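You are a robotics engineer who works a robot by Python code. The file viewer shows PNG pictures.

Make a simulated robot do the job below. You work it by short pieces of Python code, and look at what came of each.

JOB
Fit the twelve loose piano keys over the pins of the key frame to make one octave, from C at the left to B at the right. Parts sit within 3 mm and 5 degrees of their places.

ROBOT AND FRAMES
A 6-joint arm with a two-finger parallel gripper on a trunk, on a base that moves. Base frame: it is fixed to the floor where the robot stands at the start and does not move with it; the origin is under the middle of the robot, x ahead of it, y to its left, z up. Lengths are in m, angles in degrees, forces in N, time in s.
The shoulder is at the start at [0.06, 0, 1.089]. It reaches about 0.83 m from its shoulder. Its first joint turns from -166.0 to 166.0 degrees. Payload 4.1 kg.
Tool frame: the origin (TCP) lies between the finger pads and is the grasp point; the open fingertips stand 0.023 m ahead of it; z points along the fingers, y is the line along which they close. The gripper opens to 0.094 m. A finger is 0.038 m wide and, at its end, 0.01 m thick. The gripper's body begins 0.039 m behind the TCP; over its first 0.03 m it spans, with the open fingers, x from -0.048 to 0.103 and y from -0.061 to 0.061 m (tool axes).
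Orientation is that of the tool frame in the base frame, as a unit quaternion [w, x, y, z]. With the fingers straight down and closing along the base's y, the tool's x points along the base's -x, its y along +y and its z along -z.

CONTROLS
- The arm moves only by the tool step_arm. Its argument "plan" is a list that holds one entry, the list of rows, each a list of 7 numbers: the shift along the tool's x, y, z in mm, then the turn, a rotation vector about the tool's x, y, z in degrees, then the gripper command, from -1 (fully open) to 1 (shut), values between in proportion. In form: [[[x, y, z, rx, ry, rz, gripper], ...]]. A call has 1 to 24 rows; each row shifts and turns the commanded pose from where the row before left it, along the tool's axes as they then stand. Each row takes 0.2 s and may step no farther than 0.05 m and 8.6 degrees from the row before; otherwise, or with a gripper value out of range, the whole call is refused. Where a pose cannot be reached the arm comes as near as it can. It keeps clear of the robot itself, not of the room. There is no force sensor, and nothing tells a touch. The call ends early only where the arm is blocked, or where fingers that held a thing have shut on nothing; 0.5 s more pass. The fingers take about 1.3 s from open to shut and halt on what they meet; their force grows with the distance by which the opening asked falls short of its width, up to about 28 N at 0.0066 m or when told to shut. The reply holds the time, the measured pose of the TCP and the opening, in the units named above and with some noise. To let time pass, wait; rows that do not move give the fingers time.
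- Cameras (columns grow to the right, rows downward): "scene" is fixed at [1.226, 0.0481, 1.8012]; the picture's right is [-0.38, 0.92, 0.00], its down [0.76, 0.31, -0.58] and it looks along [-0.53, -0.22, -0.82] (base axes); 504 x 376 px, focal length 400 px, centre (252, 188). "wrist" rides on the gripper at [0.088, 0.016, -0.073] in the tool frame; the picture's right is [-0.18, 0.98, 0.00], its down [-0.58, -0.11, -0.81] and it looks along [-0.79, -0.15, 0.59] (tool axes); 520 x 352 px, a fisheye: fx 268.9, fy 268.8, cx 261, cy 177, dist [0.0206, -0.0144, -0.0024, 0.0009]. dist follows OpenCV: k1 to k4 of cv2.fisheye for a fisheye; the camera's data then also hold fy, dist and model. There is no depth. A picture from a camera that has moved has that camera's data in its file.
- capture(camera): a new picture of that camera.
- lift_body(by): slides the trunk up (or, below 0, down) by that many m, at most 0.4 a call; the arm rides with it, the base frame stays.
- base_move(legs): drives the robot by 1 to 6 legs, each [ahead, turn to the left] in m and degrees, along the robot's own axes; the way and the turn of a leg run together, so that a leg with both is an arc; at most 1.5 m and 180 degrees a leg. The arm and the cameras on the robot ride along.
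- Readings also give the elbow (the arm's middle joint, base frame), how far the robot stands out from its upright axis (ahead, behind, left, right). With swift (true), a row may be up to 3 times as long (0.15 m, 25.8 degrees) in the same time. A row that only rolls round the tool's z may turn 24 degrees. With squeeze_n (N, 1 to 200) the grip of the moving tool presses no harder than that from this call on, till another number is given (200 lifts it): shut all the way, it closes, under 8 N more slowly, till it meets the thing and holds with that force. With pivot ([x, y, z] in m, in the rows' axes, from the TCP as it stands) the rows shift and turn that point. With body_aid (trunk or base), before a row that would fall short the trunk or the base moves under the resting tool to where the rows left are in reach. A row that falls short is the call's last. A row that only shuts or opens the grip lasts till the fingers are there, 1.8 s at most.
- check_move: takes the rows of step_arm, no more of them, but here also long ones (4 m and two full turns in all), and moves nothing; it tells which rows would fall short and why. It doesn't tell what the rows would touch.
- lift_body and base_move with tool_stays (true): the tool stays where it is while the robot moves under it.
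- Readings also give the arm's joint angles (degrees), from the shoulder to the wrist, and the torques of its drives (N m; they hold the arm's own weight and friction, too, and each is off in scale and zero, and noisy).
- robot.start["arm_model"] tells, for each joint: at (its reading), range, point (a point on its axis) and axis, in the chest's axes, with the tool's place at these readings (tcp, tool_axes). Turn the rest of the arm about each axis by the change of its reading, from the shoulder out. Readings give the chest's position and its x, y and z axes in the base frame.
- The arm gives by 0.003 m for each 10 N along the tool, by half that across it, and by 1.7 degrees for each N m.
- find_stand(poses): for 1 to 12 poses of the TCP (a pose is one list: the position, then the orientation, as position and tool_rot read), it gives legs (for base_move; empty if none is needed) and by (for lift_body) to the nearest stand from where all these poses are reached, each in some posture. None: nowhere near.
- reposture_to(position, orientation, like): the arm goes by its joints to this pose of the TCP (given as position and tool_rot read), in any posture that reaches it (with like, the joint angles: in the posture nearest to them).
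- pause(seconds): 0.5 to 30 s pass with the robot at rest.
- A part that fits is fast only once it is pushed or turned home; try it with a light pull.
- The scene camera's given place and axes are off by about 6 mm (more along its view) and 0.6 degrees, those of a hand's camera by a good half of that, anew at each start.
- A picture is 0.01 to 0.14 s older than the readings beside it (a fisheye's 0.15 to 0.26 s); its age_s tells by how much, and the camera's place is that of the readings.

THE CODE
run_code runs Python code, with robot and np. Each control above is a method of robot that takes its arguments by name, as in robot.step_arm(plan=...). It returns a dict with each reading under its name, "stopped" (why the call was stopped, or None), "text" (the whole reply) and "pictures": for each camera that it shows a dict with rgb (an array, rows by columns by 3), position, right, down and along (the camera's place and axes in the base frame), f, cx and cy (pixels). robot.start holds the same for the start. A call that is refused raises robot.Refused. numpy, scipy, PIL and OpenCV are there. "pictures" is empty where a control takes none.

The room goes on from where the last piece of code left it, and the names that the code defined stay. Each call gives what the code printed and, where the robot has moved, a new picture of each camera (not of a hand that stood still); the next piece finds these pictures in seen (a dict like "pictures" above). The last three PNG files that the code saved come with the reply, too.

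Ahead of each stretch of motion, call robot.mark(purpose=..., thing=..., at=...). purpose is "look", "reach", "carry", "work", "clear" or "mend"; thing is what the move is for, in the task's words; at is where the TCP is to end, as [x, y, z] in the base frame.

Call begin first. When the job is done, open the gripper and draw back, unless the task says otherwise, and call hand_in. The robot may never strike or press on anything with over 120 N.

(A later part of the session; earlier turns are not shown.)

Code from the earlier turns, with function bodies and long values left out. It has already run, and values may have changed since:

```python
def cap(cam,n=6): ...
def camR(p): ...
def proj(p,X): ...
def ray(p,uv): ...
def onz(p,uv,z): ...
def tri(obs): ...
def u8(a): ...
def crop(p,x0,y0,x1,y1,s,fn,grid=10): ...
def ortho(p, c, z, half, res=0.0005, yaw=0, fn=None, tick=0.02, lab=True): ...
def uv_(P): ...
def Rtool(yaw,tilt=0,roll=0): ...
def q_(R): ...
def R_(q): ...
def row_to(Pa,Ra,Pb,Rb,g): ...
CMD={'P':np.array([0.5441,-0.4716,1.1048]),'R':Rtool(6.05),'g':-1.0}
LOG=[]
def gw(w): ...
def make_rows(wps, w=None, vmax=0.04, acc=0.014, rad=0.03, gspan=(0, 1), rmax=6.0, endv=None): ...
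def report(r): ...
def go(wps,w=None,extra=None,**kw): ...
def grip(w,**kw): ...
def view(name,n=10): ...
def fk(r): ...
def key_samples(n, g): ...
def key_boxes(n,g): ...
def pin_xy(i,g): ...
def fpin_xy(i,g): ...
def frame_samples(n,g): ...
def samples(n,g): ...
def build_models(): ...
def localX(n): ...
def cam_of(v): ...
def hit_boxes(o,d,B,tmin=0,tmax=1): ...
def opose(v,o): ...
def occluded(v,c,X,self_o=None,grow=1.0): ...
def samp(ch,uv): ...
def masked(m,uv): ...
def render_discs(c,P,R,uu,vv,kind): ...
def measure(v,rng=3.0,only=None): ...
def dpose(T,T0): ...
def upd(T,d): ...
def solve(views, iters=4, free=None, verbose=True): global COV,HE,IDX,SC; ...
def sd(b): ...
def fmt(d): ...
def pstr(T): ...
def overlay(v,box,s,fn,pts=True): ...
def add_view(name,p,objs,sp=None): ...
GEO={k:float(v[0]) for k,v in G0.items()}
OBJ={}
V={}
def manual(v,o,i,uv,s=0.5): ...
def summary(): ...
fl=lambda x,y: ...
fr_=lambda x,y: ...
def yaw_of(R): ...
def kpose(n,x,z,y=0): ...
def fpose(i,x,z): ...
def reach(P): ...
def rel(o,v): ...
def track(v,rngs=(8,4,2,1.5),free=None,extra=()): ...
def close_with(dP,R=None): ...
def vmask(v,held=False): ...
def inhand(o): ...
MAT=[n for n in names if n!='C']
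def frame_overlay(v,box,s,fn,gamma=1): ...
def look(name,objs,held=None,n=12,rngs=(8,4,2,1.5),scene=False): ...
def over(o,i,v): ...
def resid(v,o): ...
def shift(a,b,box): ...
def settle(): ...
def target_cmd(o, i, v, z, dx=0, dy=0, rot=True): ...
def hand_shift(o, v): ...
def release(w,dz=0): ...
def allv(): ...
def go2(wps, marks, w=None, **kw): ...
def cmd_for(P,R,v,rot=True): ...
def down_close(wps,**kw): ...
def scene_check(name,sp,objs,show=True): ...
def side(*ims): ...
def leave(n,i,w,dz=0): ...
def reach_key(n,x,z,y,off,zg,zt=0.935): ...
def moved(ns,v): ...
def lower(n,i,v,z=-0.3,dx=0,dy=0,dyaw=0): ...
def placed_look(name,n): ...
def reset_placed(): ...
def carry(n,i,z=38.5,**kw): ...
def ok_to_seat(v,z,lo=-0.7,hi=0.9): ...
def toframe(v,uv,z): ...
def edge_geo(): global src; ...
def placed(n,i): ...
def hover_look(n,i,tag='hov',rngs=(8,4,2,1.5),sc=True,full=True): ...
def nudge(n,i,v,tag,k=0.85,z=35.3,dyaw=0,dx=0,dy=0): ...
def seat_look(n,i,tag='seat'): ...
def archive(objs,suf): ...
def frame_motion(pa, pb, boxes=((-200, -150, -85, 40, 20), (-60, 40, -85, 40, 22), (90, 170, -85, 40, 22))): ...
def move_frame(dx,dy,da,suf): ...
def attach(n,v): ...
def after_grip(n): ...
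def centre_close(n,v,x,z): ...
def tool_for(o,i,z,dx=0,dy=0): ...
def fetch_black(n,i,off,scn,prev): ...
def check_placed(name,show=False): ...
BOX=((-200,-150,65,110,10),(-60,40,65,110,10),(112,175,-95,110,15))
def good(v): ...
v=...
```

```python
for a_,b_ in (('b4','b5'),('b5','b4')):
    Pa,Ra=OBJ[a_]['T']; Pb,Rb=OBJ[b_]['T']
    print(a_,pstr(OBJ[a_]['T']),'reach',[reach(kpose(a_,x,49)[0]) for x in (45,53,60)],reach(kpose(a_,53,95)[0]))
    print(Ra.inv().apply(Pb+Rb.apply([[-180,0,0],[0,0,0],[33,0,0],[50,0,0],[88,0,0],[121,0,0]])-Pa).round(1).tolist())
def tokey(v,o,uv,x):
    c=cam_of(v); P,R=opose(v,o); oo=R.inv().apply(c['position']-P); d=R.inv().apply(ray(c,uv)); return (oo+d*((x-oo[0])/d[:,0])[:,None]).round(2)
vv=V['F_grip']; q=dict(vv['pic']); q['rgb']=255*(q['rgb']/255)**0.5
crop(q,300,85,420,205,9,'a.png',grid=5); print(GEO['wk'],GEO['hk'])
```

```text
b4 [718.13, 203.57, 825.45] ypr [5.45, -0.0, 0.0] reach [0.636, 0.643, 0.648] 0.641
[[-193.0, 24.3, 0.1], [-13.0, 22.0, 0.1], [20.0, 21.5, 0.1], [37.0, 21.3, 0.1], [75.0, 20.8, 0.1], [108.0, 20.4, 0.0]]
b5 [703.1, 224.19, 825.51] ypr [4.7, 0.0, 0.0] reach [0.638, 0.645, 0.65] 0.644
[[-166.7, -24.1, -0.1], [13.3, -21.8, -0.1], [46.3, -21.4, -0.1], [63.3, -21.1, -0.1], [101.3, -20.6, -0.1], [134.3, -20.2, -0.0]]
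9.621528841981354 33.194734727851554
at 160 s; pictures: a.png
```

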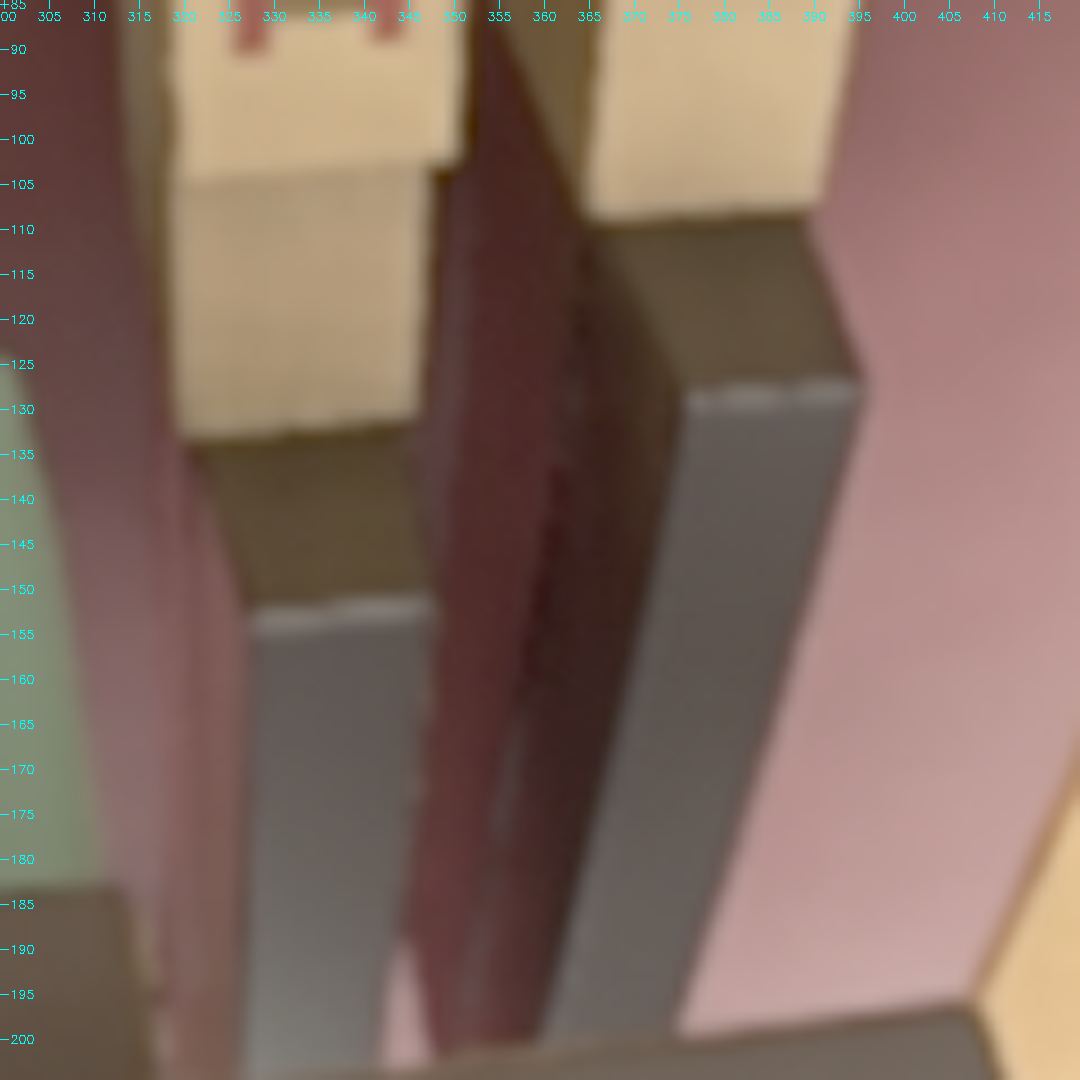

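```python
leave('b3',6,0.017)
Pa,_=kpose('b4',53,61.5,-1.05); Pa=Pa-np.array([-0.3,0,-1.6])/1000; Ra=Rtool(5.1)
robot.mark(purpose='reach',thing='black piano key',at=kpose('b4',53,51)[0].round(4).tolist())
go([(np.r_[CMD['P'][:2],0.938],CMD['R']),(np.r_[Pa[:2],0.92],Ra),(Pa,Ra)],w=0.0123,gspan=(0.35,1),rad=[0.02,0.03],vmax=0.049,acc=0.018,endv=0.01); settle()
v=look('b4_above',MAT); solve(allv(),2,verbose=False)
def gap_report(v):
    Pt,Rt=v['T']; w=v['gap']/2
    for x in (17.7,-20.3):
        a=Pt+Rt.apply([x,0.47+w,24.7]); b=Pt+Rt.apply([x,0.47+w+10,24.7]); c_=Pt+Rt.apply([x,0.47-w,24.7])
        la=OBJ['b4']['T'][1].inv().apply(a-OBJ['b4']['T'][0]); lb=OBJ['b5']['T'][1].inv().apply(b-OBJ['b5']['T'][0]); lc=OBJ['b4']['T'][1].inv().apply(c_-OBJ['b4']['T'][0])
        print('x %.1f  inner clear %.2f outer clear %.2f other finger %.2f tip over top %.1f'%(la[0],la[1]-4.8,-lb[1]-4.8,-lc[1]-4.8,la[2]-33.2))
print(rel('b4',v)); gap_report(v)
check_placed('sc10'); print('frame motion',np.round(frame_motion(V['sc7']['pic'],V['sc10']['pic'],BOX),2))
q=dict(v['pic']); q['rgb']=255*(q['rgb']/255)**0.6; overlay(dict(v,pic=q),(180,0,380,220),5,'b.png')
```

```text
t 161.0 pos [0.8142, -0.4363, 0.9004] dP [ 1.2 -1.5 -0.9] dR [-0.39 -0.21 -0.12] gap 0.0172 stopped None 
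   q [29.1, 56.0, 0.0, 67.7, -0.7, 56.9, -47.6] tq [0.25, -18.14, -0.13, -4.93, -0.23, -0.05, 0.06] chest [0.2228, -0.2136, 1.0894]
t 164.9 pos [0.7722, 0.2067, 0.8858] dP [ 0.9 -0.9 -2.8] dR [-0.23  0.1   0.06] gap 0.0122 stopped None 
   q [-34.2, 74.7, 0.0, 34.0, -0.2, 71.6, 35.1] tq [0.09, -21.16, -0.76, -5.97, 0.05, -0.13, 0.02] chest [0.2228, -0.2134, 1.0894]
t 165.4 pos [0.7723, 0.2064, 0.8862] dP [ 1.  -1.2 -2.4] dR [-0.23  0.1   0.06] gap 0.0122 stopped None 
   q [-34.2, 74.6, 0.0, 34.2, -0.1, 71.5, 35.1] tq [0.05, -20.89, -0.3, -5.94, 0.06, -0.05, 0.01] chest [0.2228, -0.2135, 1.0894]
{'b4_above': (38, 0.14)}
b4_above vis-cmd [0.21, -1.81, -2.49, -0.23, 0.06, 0.04] vis-read [-0.52, -0.59, -0.24, 0.01, 0.01, -0.02] sd [0.21 0.1  0.34 0.1  0.1  0.08]
key in hand(level axes): [-53.24   2.85 -60.74] rpy [ 0.23 -0.08  0.3 ]
x 35.6  inner clear -1.12 outer clear 2.87 other finger 3.72 tip over top 2.8
x 73.6  inner clear -1.32 outer clear 2.59 other finger 3.92 tip over top 2.7
[[-175.0, 0.01, 0.01], [-10.0, 0.02, -0.01], [143.5, 0.01, 0.01]]
frame motion [0.01 0.   0.  ]
at 165 s; pictures: scene, wrist, a.png, b.png
```

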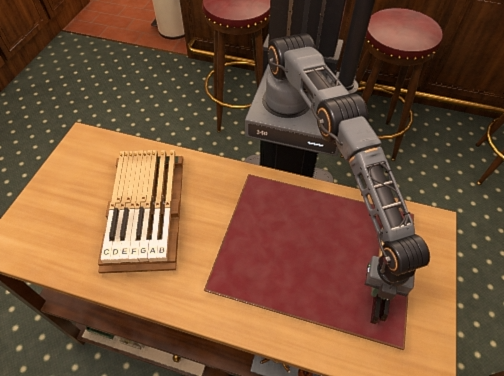

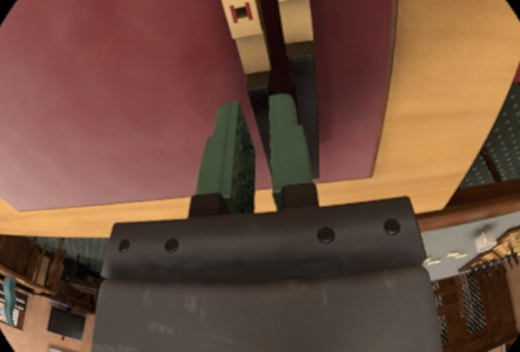

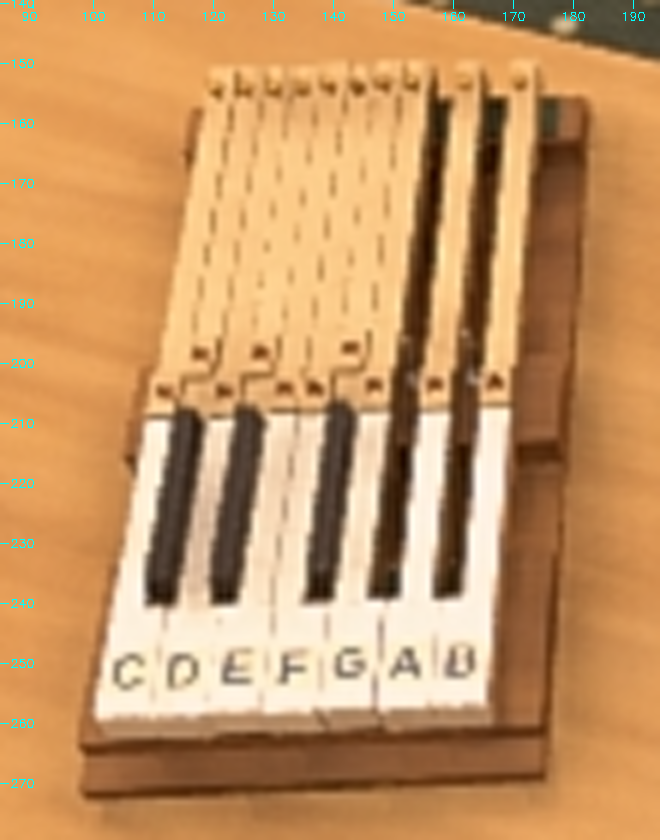

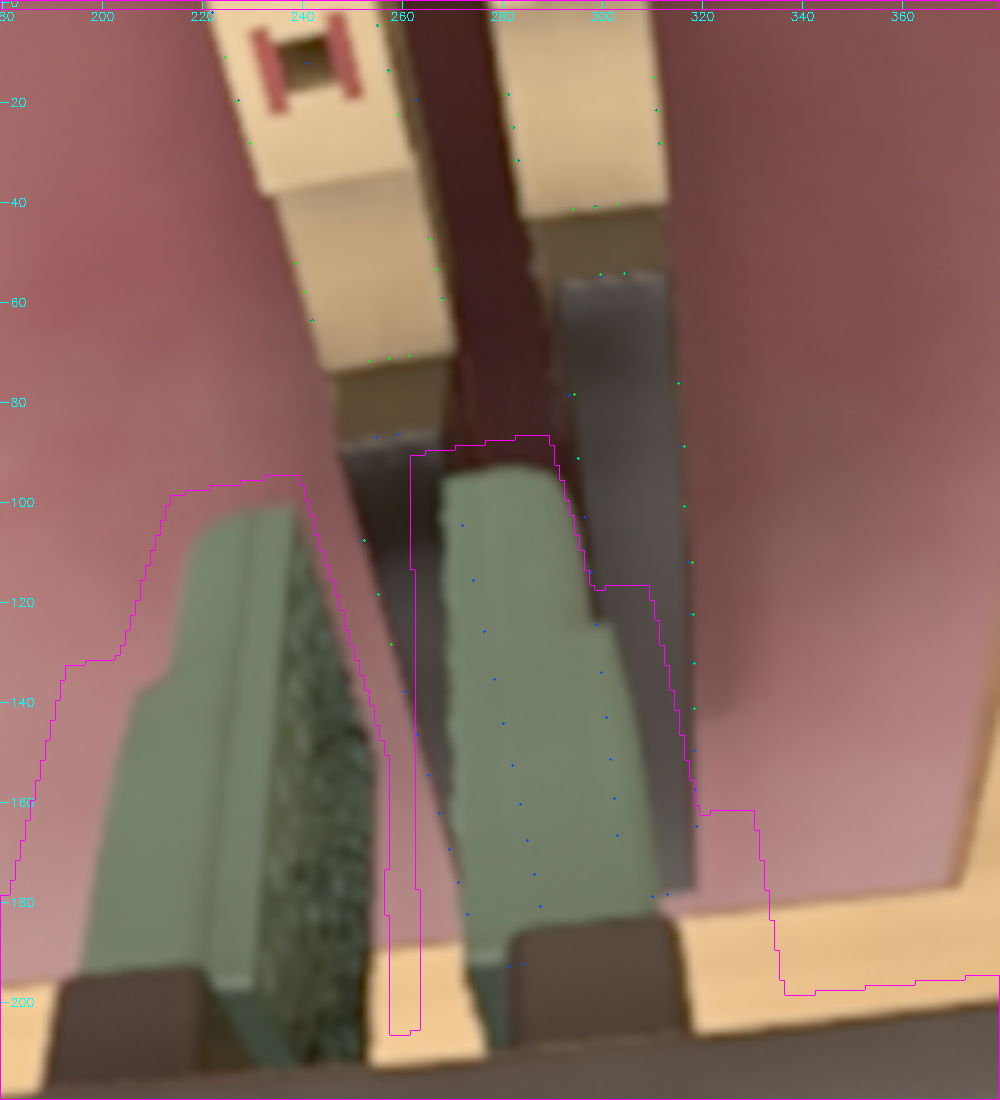

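```python
Rk=OBJ['b4']['T'][1]
go([(CMD['P']+Rk.apply([0,1.8,-1.2])/1000,CMD['R'])],acc=0.004); settle()
v=look('b4_above2',MAT,rngs=(6,3,1.5)); print(rel('b4',v)); gap_report(v)
```

```text
t 166.1 pos [0.7722, 0.2078, 0.885] dP [ 1.1 -1.5 -2.4] dR [-0.23  0.1   0.06] gap 0.0122 stopped None 
   q [-34.4, 75.4, 0.0, 32.8, -0.2, 72.0, 35.2] tq [0.42, -20.89, -0.44, -5.63, 0.03, -0.06, 0.01] chest [0.2228, -0.2136, 1.0894]
t 166.6 pos [0.7723, 0.208, 0.885] dP [ 1.2 -1.3 -2.4] dR [-0.23  0.1   0.06] gap 0.0122 stopped None 
   q [-34.4, 75.5, 0.0, 32.6, -0.2, 72.1, 35.2] tq [0.13, -20.34, -0.28, -5.79, 0.07, -0.04, 0.04] chest [0.2228, -0.2135, 1.0894]
{'b4_above2': (38, 0.11)}
b4_above2 vis-cmd [0.34, -1.24, -2.44, -0.26, 0.05, 0.11] vis-read [-0.63, -0.14, -0.72, 0.01, 0.01, 0.01] sd [0.21 0.1  0.33 0.1  0.1  0.08]
key in hand(level axes): [-53.41   0.62 -59.52] rpy [ 0.26 -0.08  0.24]
x 35.8  inner clear 1.16 outer clear 0.58 other finger 1.44 tip over top 1.5
x 73.8  inner clear 1.01 outer clear 0.26 other finger 1.59 tip over top 1.5
at 167 s; pictures: scene, wrist
```

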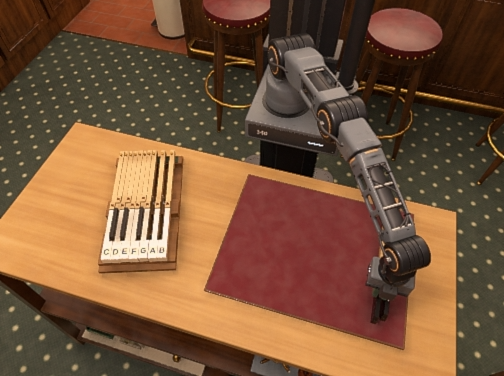

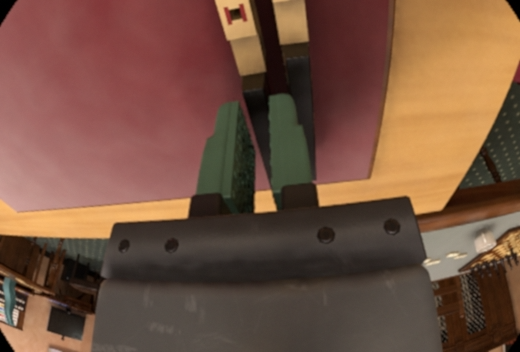

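```python
go([(CMD['P']+Rk.apply([0,-0.15,-8.3])/1000,CMD['R'])],acc=0.003,vmax=0.003); settle()
v=look('b4_pre',MAT,rngs=(8,4,2,1.5)); print(rel('b4',v)); gap_report(v); moved(['b4','b5'],v)
q=dict(v['pic']); q['rgb']=255*(q['rgb']/255)**0.6; overlay(dict(v,pic=q),(180,0,380,220),4,'b.png')
```

```text
t 167.6 pos [0.7722, 0.2079, 0.8847] dP [ 1.1 -1.3  5.6] dR [0.34 0.13 0.06] gap 0.012 stopped None 
   q [-34.3, 75.7, 0.0, 32.4, 0.2, 71.7, 35.0] tq [1.01, -12.38, -0.41, -2.7, -0.49, -0.73, -0.01] chest [0.223, -0.215, 1.0895]
t 168.1 pos [0.7723, 0.2079, 0.8847] dP [ 1.2 -1.3  5.6] dR [0.46 0.02 0.06] gap 0.012 stopped None 
   q [-34.2, 75.7, 0.0, 32.5, 0.3, 71.6, 34.9] tq [0.65, -12.5, -0.22, -2.78, -0.45, -0.71, 0.03] chest [0.223, -0.215, 1.0893]
{'b4_pre': (36, 0.16)}
b4_pre vis-cmd [0.46, -1.26, 5.36, 0.41, -0.0, 0.14] vis-read [-0.23, 0.64, -1.06, 0.02, 0.02, 0.01] sd [0.13 0.1  0.27 0.1  0.1  0.09]
key in hand(level axes): [-53.64   0.15 -58.92] rpy [-0.41  0.04  0.2 ]
x 35.9  inner clear 1.16 outer clear 0.59 other finger 1.24 tip over top 1.1
x 73.9  inner clear 1.02 outer clear 0.25 other finger 1.38 tip over top 1.1
b4 moved [-0.02, -0.01, 0.13, -0.13, -0.08, -0.12]
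b5 moved [0.07, -0.04, -0.06, 0.13, 0.01, 0.14]
at 168 s; pictures: scene, wrist, b.png
```

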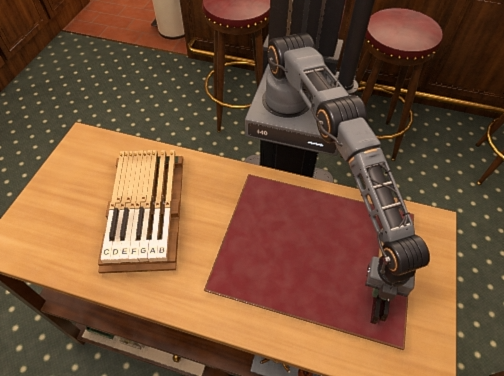

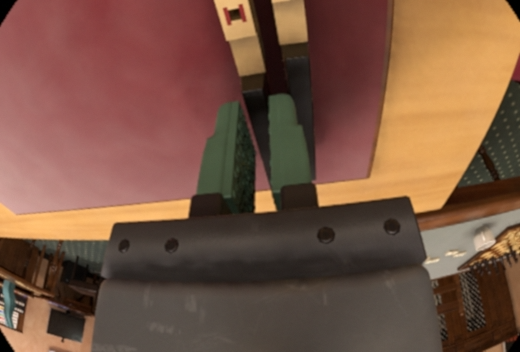

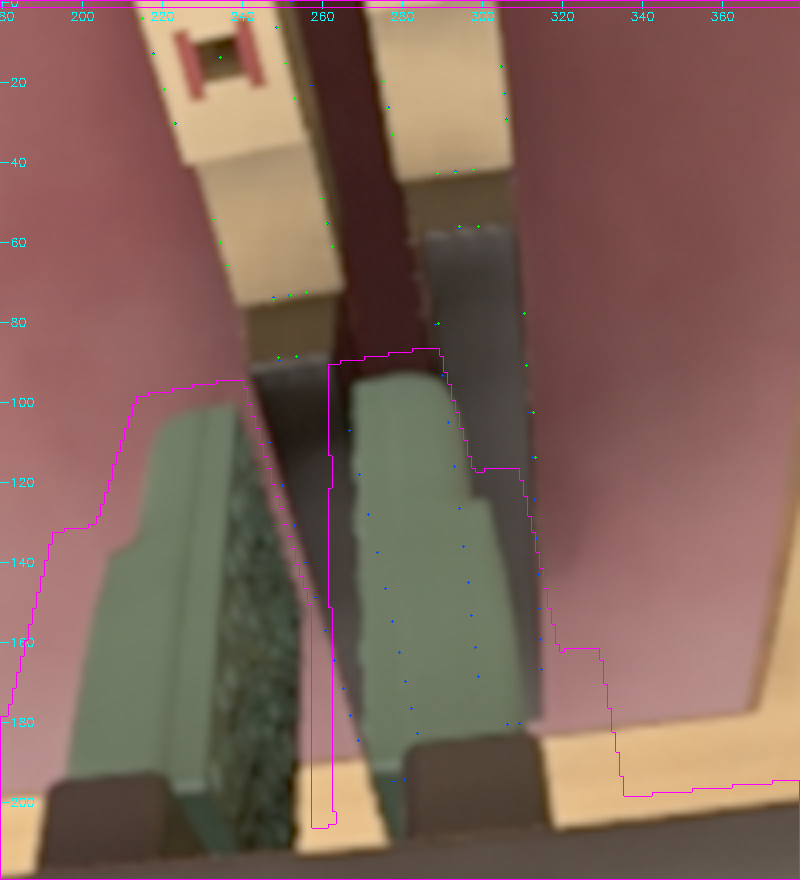

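```python
v['aux']=True; v0=V['b4_above2']
Pg,Rg=cmd_for(*kpose('b5',22.3,52,-0.45),v0,False); Rg=Rtool(4.65)
robot.mark(purpose='mend',thing='black piano key',at=Pg.round(4).tolist())
zt=v0['cmd'][0][2]/1000+0.008
go([(np.r_[CMD['P'][:2],zt],CMD['R']),(np.r_[Pg[:2],zt],Rg),(Pg,Rg)],w=0.0175,gspan=(0.3,1),rad=0.005,acc=0.005,vmax=0.009,endv=0.003); settle()
v=look('b5_above',MAT); print(rel('b5',v)); print(rel('b4',v)); moved(['b4','b5'],v)
q=dict(v['pic']); q['rgb']=255*(q['rgb']/255)**0.6; overlay(dict(v,pic=q),(120,0,340,220),4,'b.png')
```

```text
t 170.6 pos [0.7259, 0.2266, 0.8768] dP [ 0.8 -0.2 -3.1] dR [-0.12  0.11  0.16] gap 0.0174 stopped None 
   q [-38.3, 68.0, 0.0, 48.7, -0.1, 63.5, 39.6] tq [0.4, -20.01, -0.53, -5.52, 0.05, -0.15, 0.06] chest [0.2244, -0.2136, 1.0892]
t 171.1 pos [0.7259, 0.2265, 0.8769] dP [ 0.8 -0.3 -3. ] dR [-0.12  0.11  0.16] gap 0.0174 stopped None 
   q [-38.3, 68.0, 0.0, 48.7, -0.1, 63.5, 39.6] tq [0.55, -20.15, -0.52, -5.98, 0.05, 0.03, 0.01] chest [0.2244, -0.2136, 1.0892]
{'b5_above': (62, 0.12)}
b5_above vis-cmd [0.84, -1.88, -3.27, -0.19, 0.1, 0.12] vis-read [-0.38, -0.59, 0.52, -0.03, 0.0, 0.03] sd [0.16 0.07 0.23 0.09 0.09 0.07]
key in hand(level axes): [-22.65   1.31 -51.21] rpy [ 0.18 -0.11 -0.05]
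key in hand(level axes): [ -9.4  -20.49 -51.3 ] rpy [ 0.18 -0.11  0.67]
b4 moved [-0.21, 0.09, 0.18, 0.1, 0.04, -0.01]
b5 moved [-0.01, 0.1, 0.05, 0.21, -0.0, 0.08]
at 171 s; pictures: scene, wrist, b.png
```

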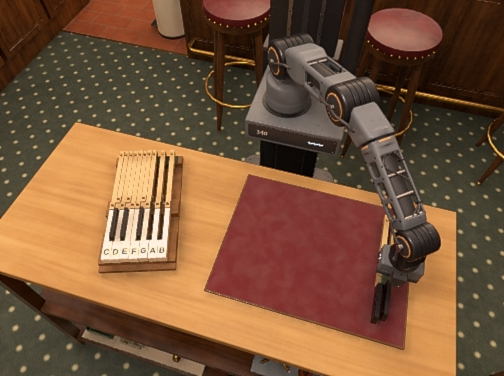

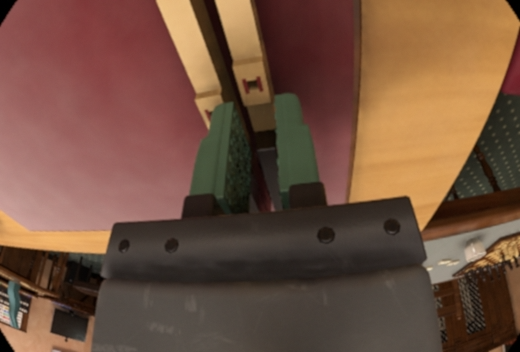

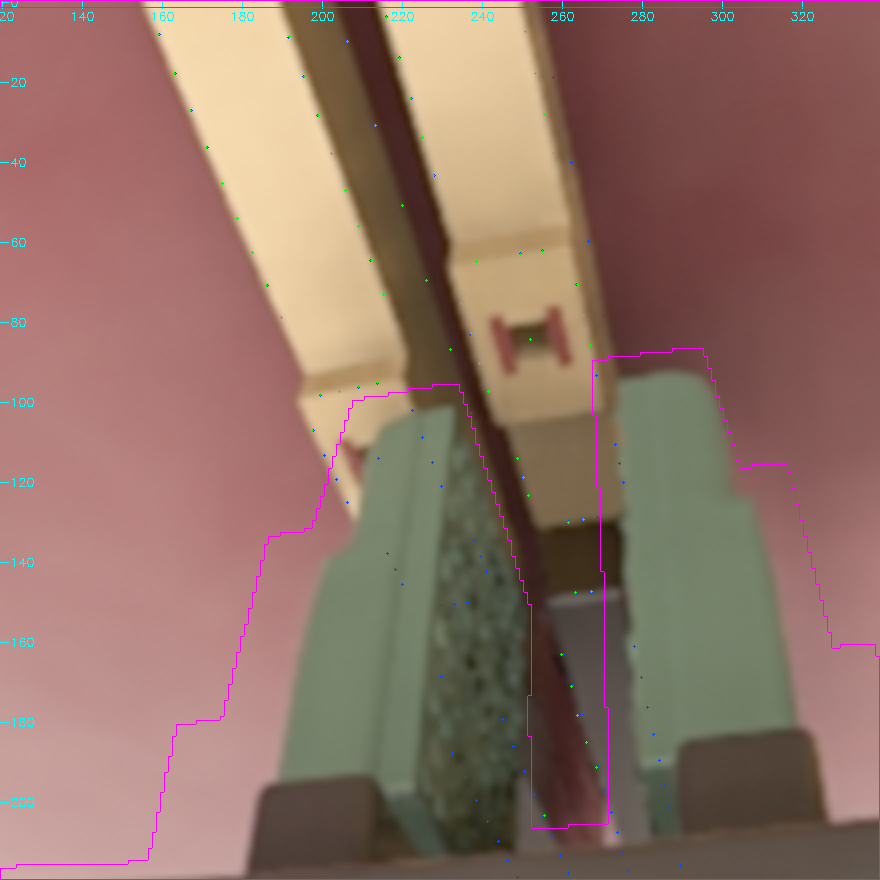

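```python
robot.mark(purpose='reach',thing='black piano key',at=kpose('b5',25.3,51.2)[0].round(4).tolist())
solve(allv(),2,verbose=False)
close_with(OBJ['b5']['T'][1].apply([2.7,0.6,0])); v=after_grip('b5')
assert 0.007<LOG[-1]['r']['finger_gap']<0.013
PITCH=1.2; OFFF=np.array([1.5,0.2,0.2]); OFFR=[-0.1,-0.05,0.0]
carry('b5',8,acc=0.013)
v=hover_look('b5',8); frame_overlay(v,(0,0,520,215),3,'b.png',0.8); overlay(V['s_b5_hov'],(85,130,215,280),6,'a.png')
```

```text
t 172.0 pos [0.7281, 0.2271, 0.877] dP [ 0.4 -0.6 -2.9] dR [-0.12  0.11  0.16] gap 0.01 stopped None 
   q [-38.2, 68.5, 0.0, 47.6, -0.1, 64.0, 39.5] tq [0.29, -19.71, -0.28, -5.9, 0.02, 0.06, -0.02] chest [0.2245, -0.2136, 1.0892]
t 172.5 pos [0.7281, 0.2271, 0.877] dP [ 0.4 -0.6 -2.9] dR [-0.12  0.11  0.16] gap 0.01 stopped None 
   q [-38.2, 68.6, 0.0, 47.6, -0.1, 64.0, 39.5] tq [0.3, -19.95, -0.4, -5.85, 0.05, 0.01, -0.01] chest [0.2245, -0.2136, 1.0892]
{'b5_grip': (58, 0.1)}
vis-cmd [0.25, -1.88, -3.37, -0.11, 0.09, 0.06] sd [0.24 0.15 0.35 0.1  0.09 0.08]
key in hand(level axes): [-24.71   0.61 -51.11] rpy [ 0.29 -0.11  0.1 ]
before b5h [-24.71   0.47 -51.11] rpy [ 0.29 -0.11 -0.03]
{'b5_grip': (28, 0.13)}
after  b5h [-24.71   0.55 -51.16] rpy [ 0.21 -0.04  0.  ] 28 [0.22 0.17 0.29 0.4  0.23 0.07]
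t 176.7 pos [0.7776, -0.4219, 0.9417] dP [ 0.9 -1.2 -0.6] dR [-0.32 -0.12 -0.  ] gap 0.01 stopped None 
   q [29.0, 44.9, 0.0, 80.6, -1.5, 55.1, -47.0] tq [0.07, -17.36, -0.3, -5.6, -0.1, -0.02, 0.06] chest [0.2246, -0.2138, 1.0892]
t 177.2 pos [0.7776, -0.4217, 0.9421] dP [ 0.9 -1.  -0.2] dR [-0.32 -0.12 -0.  ] gap 0.01 stopped None 
   q [29.0, 44.8, 0.0, 80.6, -1.5, 55.1, -47.0] tq [0.24, -17.49, -0.36, -5.49, -0.09, -0.02, 0.03] chest [0.2245, -0.2138, 1.0892]
{'b5_hov': (378, 0.25)}
b5_hov vis-cmd [1.59, 0.01, 0.1, -0.36, -0.19, 0.03] vis-read [-0.07, 0.78, 0.53, -0.11, -0.08, 0.05] sd [0.07 0.06 0.06 0.04 0.05 0.02]
{'b5_hov': (378, 0.18)}
hole-pin [ 0.03 -0.53 38.47] rpy [-0.27  1.18  0.02] front [ 0.   -0.5  36.31]
key shift in hand [-0.01, 0.1, 0.02, 0.0, 0.06, 0.23] n 28
vis-cmd [1.59, -0.02, 0.16, -0.35, -0.18, 0.03]
at 177 s; pictures: scene, wrist, b.png, a.png
```

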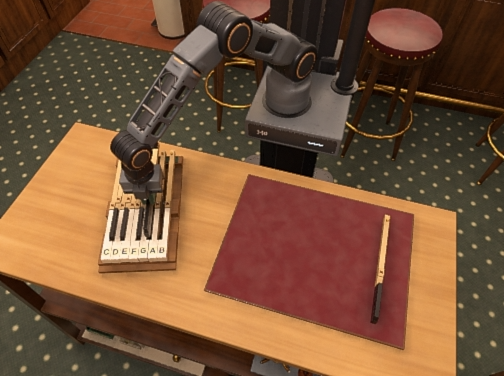

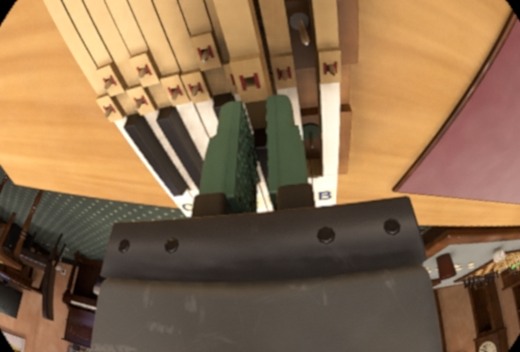

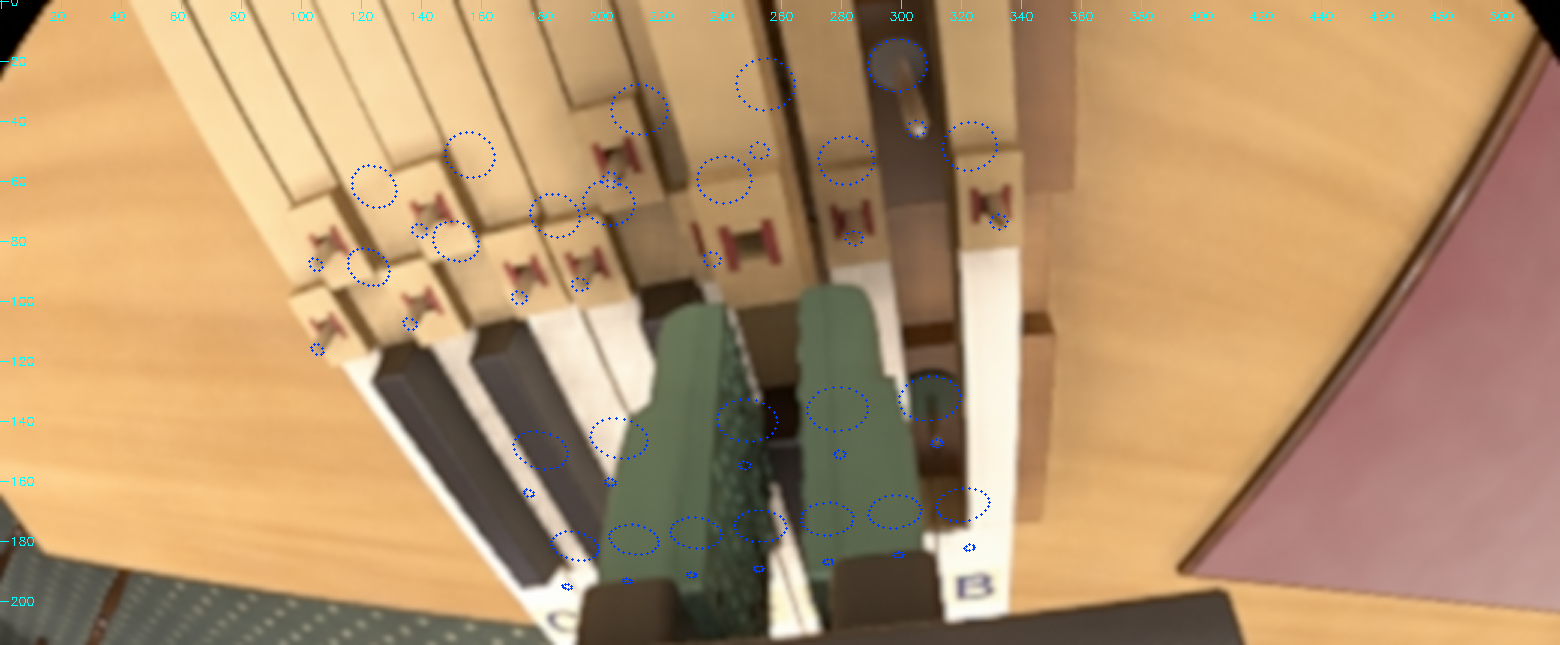

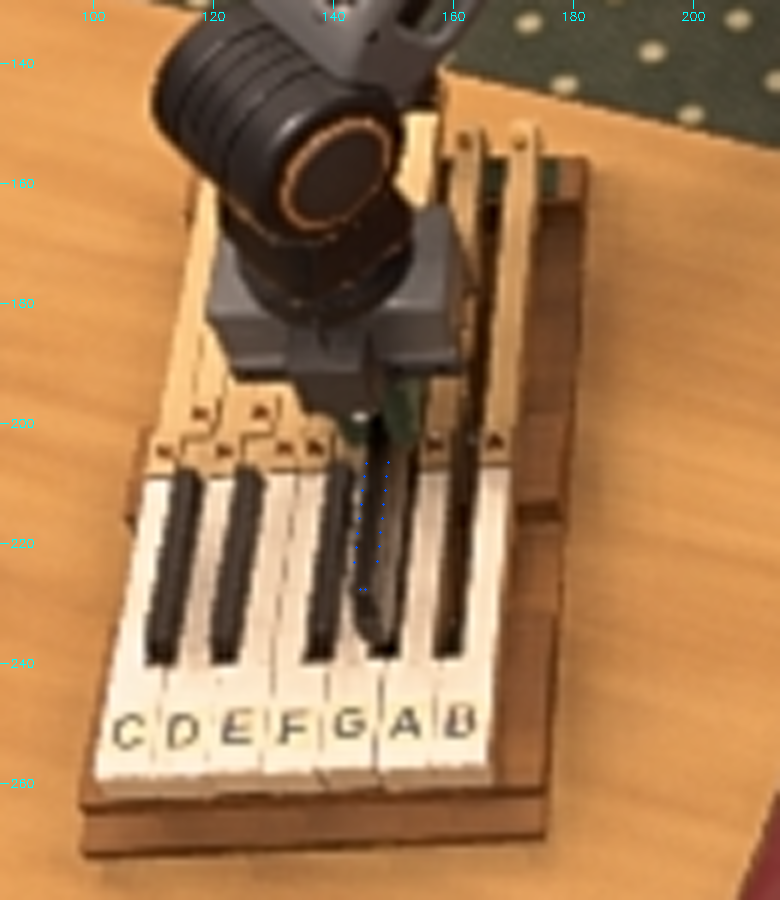

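```python
lower('b5',8,v,z=9.0,dx=0,dy=-0.2); v=seat_look('b5',8)
```

```text
t 179.2 pos [0.7784, -0.4205, 0.9127] dP [ 1.9 -0.1 -0.1] dR [-0.32 -0.12 -0.  ] gap 0.01 stopped None 
   q [28.9, 47.7, 0.0, 81.0, -1.5, 51.9, -46.8] tq [0.21, -17.22, -0.55, -5.59, -0.08, -0.12, 0.01] chest [0.2244, -0.2138, 1.0892]
t 179.7 pos [0.7784, -0.4205, 0.9125] dP [ 1.9 -0.1 -0.3] dR [-0.32 -0.12 -0.  ] gap 0.01 stopped None 
   q [28.9, 47.8, 0.0, 80.9, -1.6, 51.9, -46.8] tq [0.1, -17.29, -0.1, -5.29, 0.02, -0.06, -0.01] chest [0.2244, -0.2138, 1.0892]
{'b5_seat': (382, 0.24)}
b5_seat vis-cmd [1.8, 0.14, 0.26, -0.36, -0.09, 0.01] vis-read [-0.27, 1.11, 0.39, -0.05, 0.06, 0.02] sd [0.05 0.04 0.05 0.03 0.04 0.02]
{'b5_seat': (381, 0.19)}
hole-pin [ 0.17 -0.14  9.2 ] rpy [-0.21  1.28  0.01] front [ 0.14 -0.13  6.86]
key shift in hand [-0.12, 0.04, 0.26, -0.07, 0.06, -0.0] n 26
vis-cmd [1.8, 0.1, 0.31, -0.33, -0.07, 0.01]
at 180 s; pictures: scene, wrist, a.png
```

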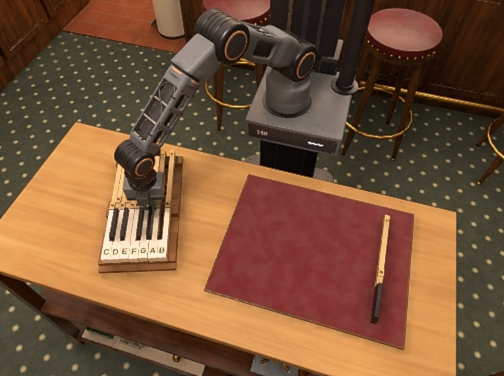

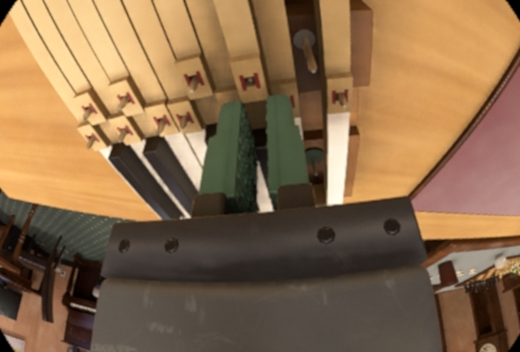

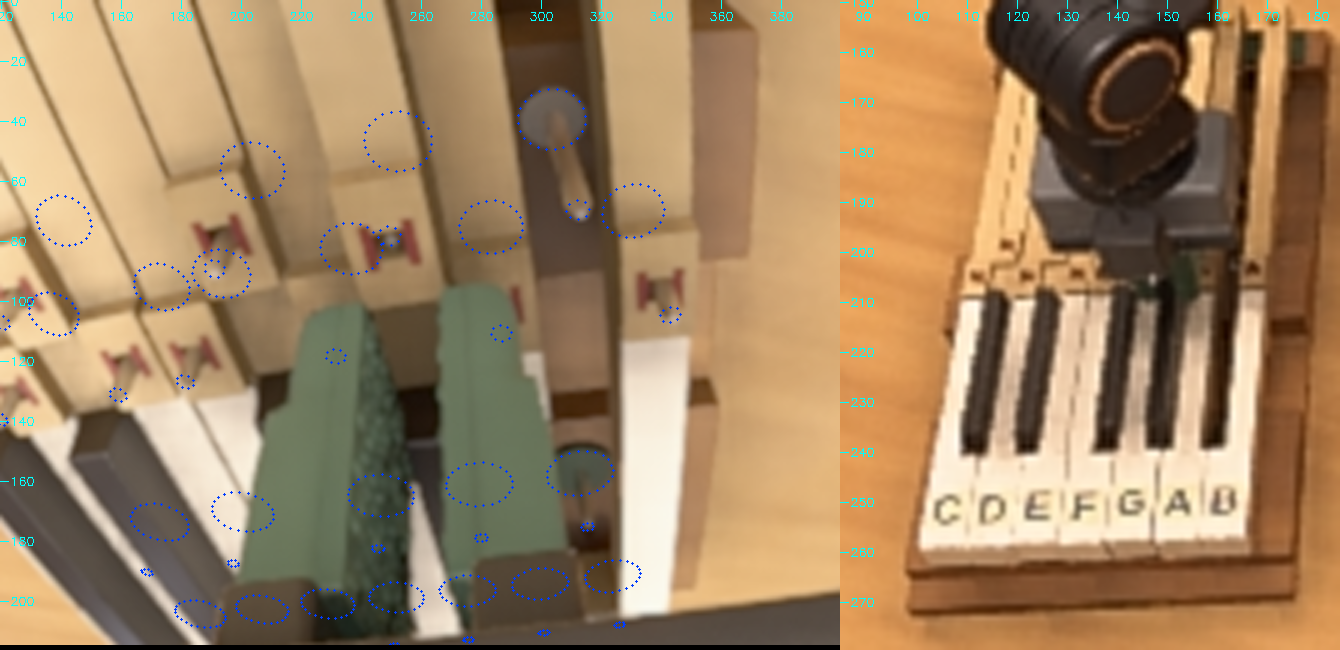

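```python
leave('b5',8,0.0175); settle()
OBJ['b5p']['prior']=(OBJ['b5p']['T'],[0.3,0.3,3],[0.5,1,0.3])
v=placed_look('b5_rel','b5')
```

```text
t 180.7 pos [0.7785, -0.4205, 0.9124] dP [ 2.  -0.1 -0.4] dR [-0.32 -0.12 -0.  ] gap 0.0172 stopped None 
   q [28.9, 47.8, 0.0, 80.9, -1.6, 51.9, -46.9] tq [0.26, -17.2, -0.28, -5.23, -0.1, -0.01, 0.01] chest [0.2245, -0.2138, 1.0892]
t 181.2 pos [0.7785, -0.4205, 0.9124] dP [ 2.  -0.1 -0.4] dR [-0.32 -0.12 -0.  ] gap 0.0172 stopped None 
   q [28.9, 47.8, 0.0, 80.9, -1.6, 51.9, -46.9] tq [0.37, -17.36, -0.69, -5.38, -0.06, -0.03, -0.03] chest [0.2245, -0.2138, 1.0892]
{'b5_rel': (364, 0.21)}
b5_rel vis-cmd [1.83, 0.06, 0.3, -0.32, -0.1, 0.01] vis-read [-0.29, 1.02, 0.47, -0.02, 0.06, 0.02] sd [0.05 0.04 0.05 0.03 0.04 0.02]
{'b5_rel': (392, 0.21)}
hole-pin [0.12 0.12 0.31] rpy [-0.13 -0.01  0.02] front [0.12 0.16 0.32]
at 181 s; pictures: scene, wrist, a.png
```

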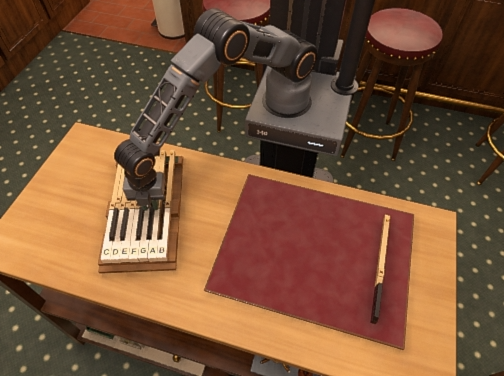

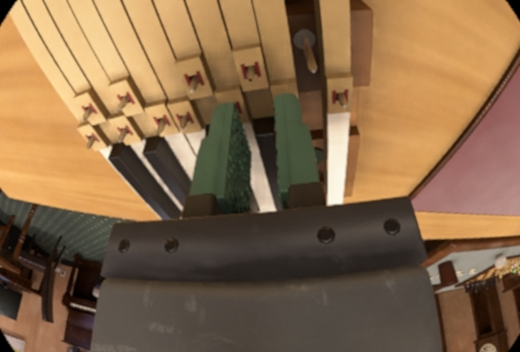

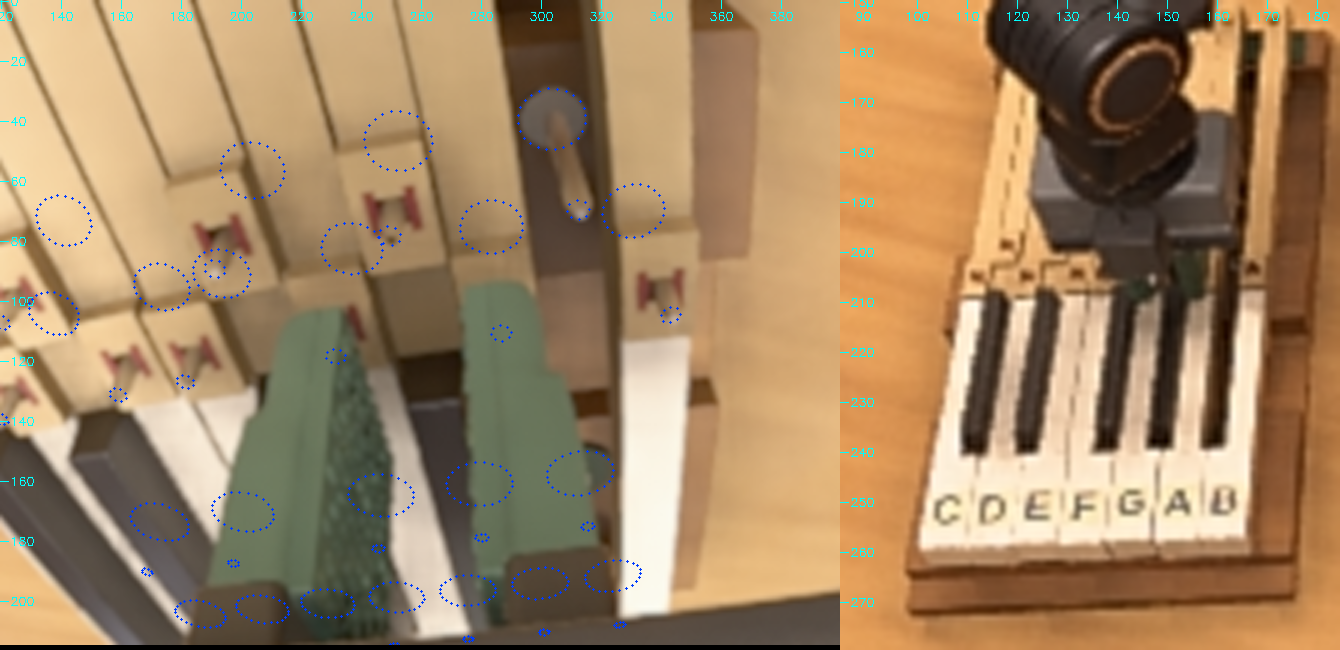

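```python
OBJ['b5p']['prior']=(OBJ['b5p']['prior'][0],[0.3,0.3,0.2],[0.4,0.1,0.2])
archive(['b4'],'_0'); scene_check('sc_b4',cap('scene',3),['b4']); d=dpose(OBJ['b4']['T'],OBJ['b4_0']['T']); print('b4 moved',fmt(d))
assert np.abs(d[:3]).max()<2
OBJ['b4']['prior']=(OBJ['b4']['T'],[0.3,0.3,0.05],[0.05,0.02,0.1])
PITCH=0.8; OFFF=np.array([1.6,0.3,0.2]); OFFR=[-0.2,-0.08,0.0]
v=fetch_black('b4',10,(0.4,-1.4,-2.6),'sc11','sc7')
```

```text
b4 moved [0.06, 0.01, -0.0, -0.0, 0.0, -0.01]
t 185.2 pos [0.7729, 0.2093, 0.8743] dP [ 2.2 -0.7 -2.7] dR [-0.35  0.1   0.19] gap 0.0172 stopped None 
   q [-34.5, 77.4, 0.0, 30.9, -0.1, 72.0, 34.9] tq [-0.16, -21.31, -0.63, -5.72, 0.07, -0.04, -0.01] chest [0.2245, -0.2136, 1.0892]
t 185.7 pos [0.7728, 0.2094, 0.8746] dP [ 2.1 -0.6 -2.4] dR [-0.35  0.1   0.19] gap 0.0172 stopped None 
   q [-34.5, 77.3, 0.0, 31.0, -0.1, 72.0, 34.9] tq [-0.04, -21.08, -0.3, -6.0, 0.06, -0.01, 0.05] chest [0.2244, -0.2136, 1.0892]
{'b4_above': (27, 0.14)}
b4_above vis-cmd [1.25, -0.5, -2.96, -0.27, 0.08, 0.2] vis-read [-0.81, 0.11, -0.35, 0.01, 0.0, -0.01] sd [0.16 0.1  0.34 0.1  0.1  0.08]
key in hand(level axes): [-53.84  -0.4  -48.74] rpy [ 0.26 -0.1  -0.2 ]
[[-175.0, 0.01, 0.01], [-10.0, 0.02, -0.01], [143.5, 0.01, 0.01]]
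frame motion [0.01 0.   0.  ]
key in hand(level axes): [-53.85  -0.4  -48.74] rpy [ 0.26 -0.11 -0.19]
adjust [ 0.  -1.3 -0.3]
t 186.6 pos [0.7729, 0.2084, 0.875] dP [ 2.1 -0.4 -1.7] dR [-0.35  0.1   0.19] gap 0.0104 stopped None 
   q [-34.3, 77.1, 0.0, 31.3, -0.1, 71.8, 34.8] tq [0.22, -20.58, -0.22, -6.05, 0.02, -0.06, -0.02] chest [0.2245, -0.2136, 1.0892]
t 187.1 pos [0.7729, 0.2084, 0.875] dP [ 2.1 -0.4 -1.7] dR [-0.35  0.1   0.19] gap 0.0104 stopped None 
   q [-34.3, 77.1, 0.0, 31.3, -0.1, 71.8, 34.8] tq [0.03, -20.97, -0.34, -5.9, 0.03, 0.01, -0.01] chest [0.2245, -0.2136, 1.0892]
{'b4_grip': (27, 0.14)}
vis-cmd [1.74, -0.27, -2.97, -0.31, 0.07, 0.2] sd [0.19 0.63 0.34 0.1  0.1  0.09]
key in hand(level axes): [-54.29   0.81 -48.38] rpy [ 0.38 -0.11 -0.22]
before b4h [-54.29   0.47 -48.38] rpy [ 0.38 -0.11 -0.03]
{'b4_grip': (25, 0.13)}
after  b4h [-54.22   0.67 -48.43] rpy [ 0.15 -0.23 -0.06] 25 [0.17 0.17 0.28 0.4  0.22 0.07]
t 191.1 pos [0.7946, -0.3822, 0.9383] dP [ 3.   1.5 -0.8] dR [-0.5  -0.21 -0.06] gap 0.0104 stopped None 
   q [24.8, 45.3, 0.0, 80.5, -1.2, 54.7, -43.1] tq [0.31, -17.56, -0.18, -5.9, -0.21, 0.03, 0.09] chest [0.2246, -0.2137, 1.0892]
t 191.6 pos [0.7947, -0.3821, 0.9386] dP [ 3.1  1.6 -0.5] dR [-0.5  -0.21 -0.06] gap 0.0104 stopped None 
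   q [24.7, 45.3, 0.0, 80.5, -1.2, 54.7, -43.0] tq [0.14, -17.78, -0.35, -5.54, -0.07, 0.0, 0.0] chest [0.2245, -0.2138, 1.0892]
{'b4_hov': (368, 0.33)}
b4_hov vis-cmd [2.38, 0.55, -0.37, -0.44, -0.24, -0.0] vis-read [-0.6, 0.04, -0.56, -0.0, -0.05, 0.01] sd [0.08 0.06 0.1  0.04 0.04 0.03]
{'b4_hov': (369, 0.22)}
hole-pin [ 0.87 -0.34 37.91] rpy [-0.25  0.75 -0.02] front [ 0.86 -0.37 36.55]
key shift in hand [-0.06, -0.02, 0.13, -0.04, -0.09, -0.0] n 25
vis-cmd [2.38, 0.56, -0.33, -0.43, -0.25, -0.01]
at 192 s; pictures: scene, wrist, a.png, b.png
```

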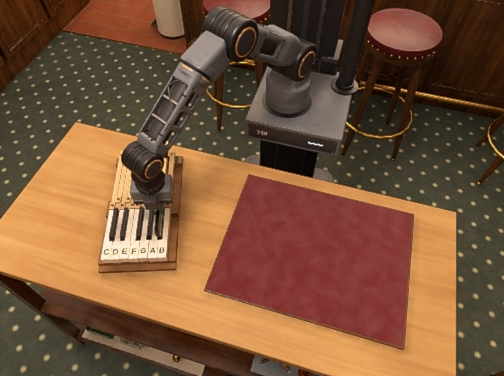

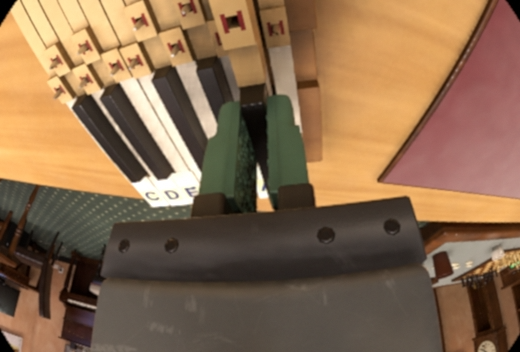

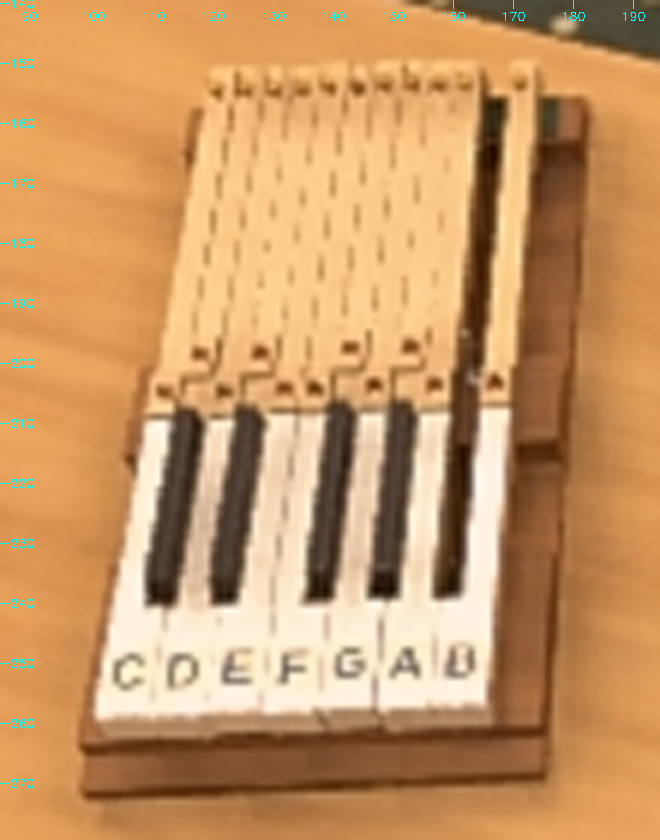

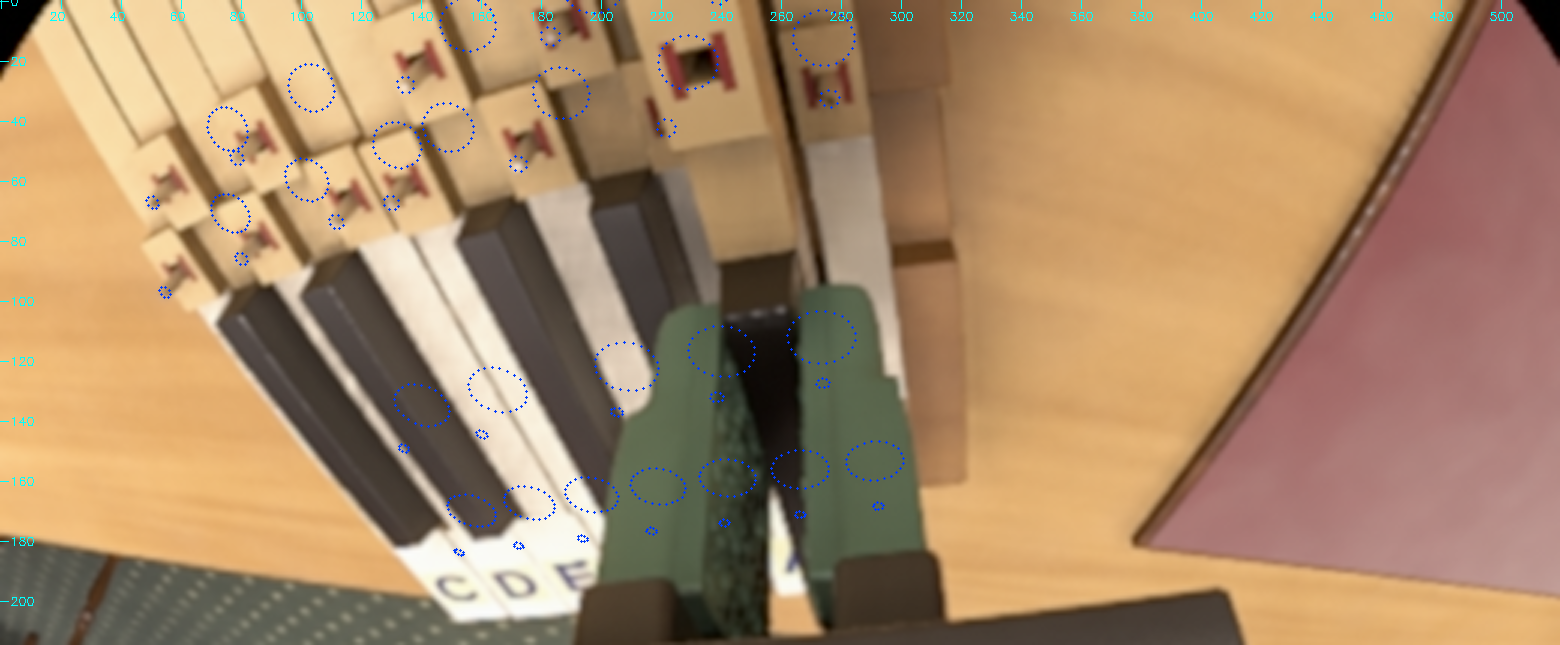

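```python
lower('b4',10,v,z=0.9,dx=0.2,dy=-0.1); v=seat_look('b4',10)
```

```text
t 193.6 pos [0.7917, -0.3836, 0.9022] dP [0.8 0.1 0.1] dR [-0.28 -0.17 -0.18] gap 0.0104 stopped None 
   q [24.9, 48.9, 0.0, 80.9, -1.1, 50.8, -43.1] tq [1.37, -17.63, -0.36, -5.65, -0.54, -0.34, -0.07] chest [0.2243, -0.2136, 1.0892]
t 194.1 pos [0.7917, -0.3836, 0.9021] dP [ 0.8  0.1 -0. ] dR [-0.28 -0.17 -0.18] gap 0.0104 stopped None 
   q [24.9, 48.9, 0.0, 80.9, -1.1, 50.8, -43.1] tq [1.48, -17.27, -0.38, -5.65, -0.56, -0.38, 0.02] chest [0.2243, -0.2135, 1.0892]
{'b4_seat': (323, 0.22)}
b4_seat vis-cmd [1.61, -0.22, 0.31, -0.35, -0.15, -0.15] vis-read [0.45, 0.5, 0.26, -0.07, 0.04, 0.04] sd [0.06 0.03 0.08 0.04 0.04 0.03]
{'b4_seat': (322, 0.17)}
hole-pin [-0.91 -0.25  1.61] rpy [-0.14  0.78 -0.16] front [-0.92 -0.54  0.19]
key shift in hand [0.01, -0.03, 0.04, 0.03, 0.06, 0.05] n 22
vis-cmd [1.55, -0.22, 0.34, -0.35, -0.17, -0.15]
at 194 s; pictures: scene, wrist, a.png
```

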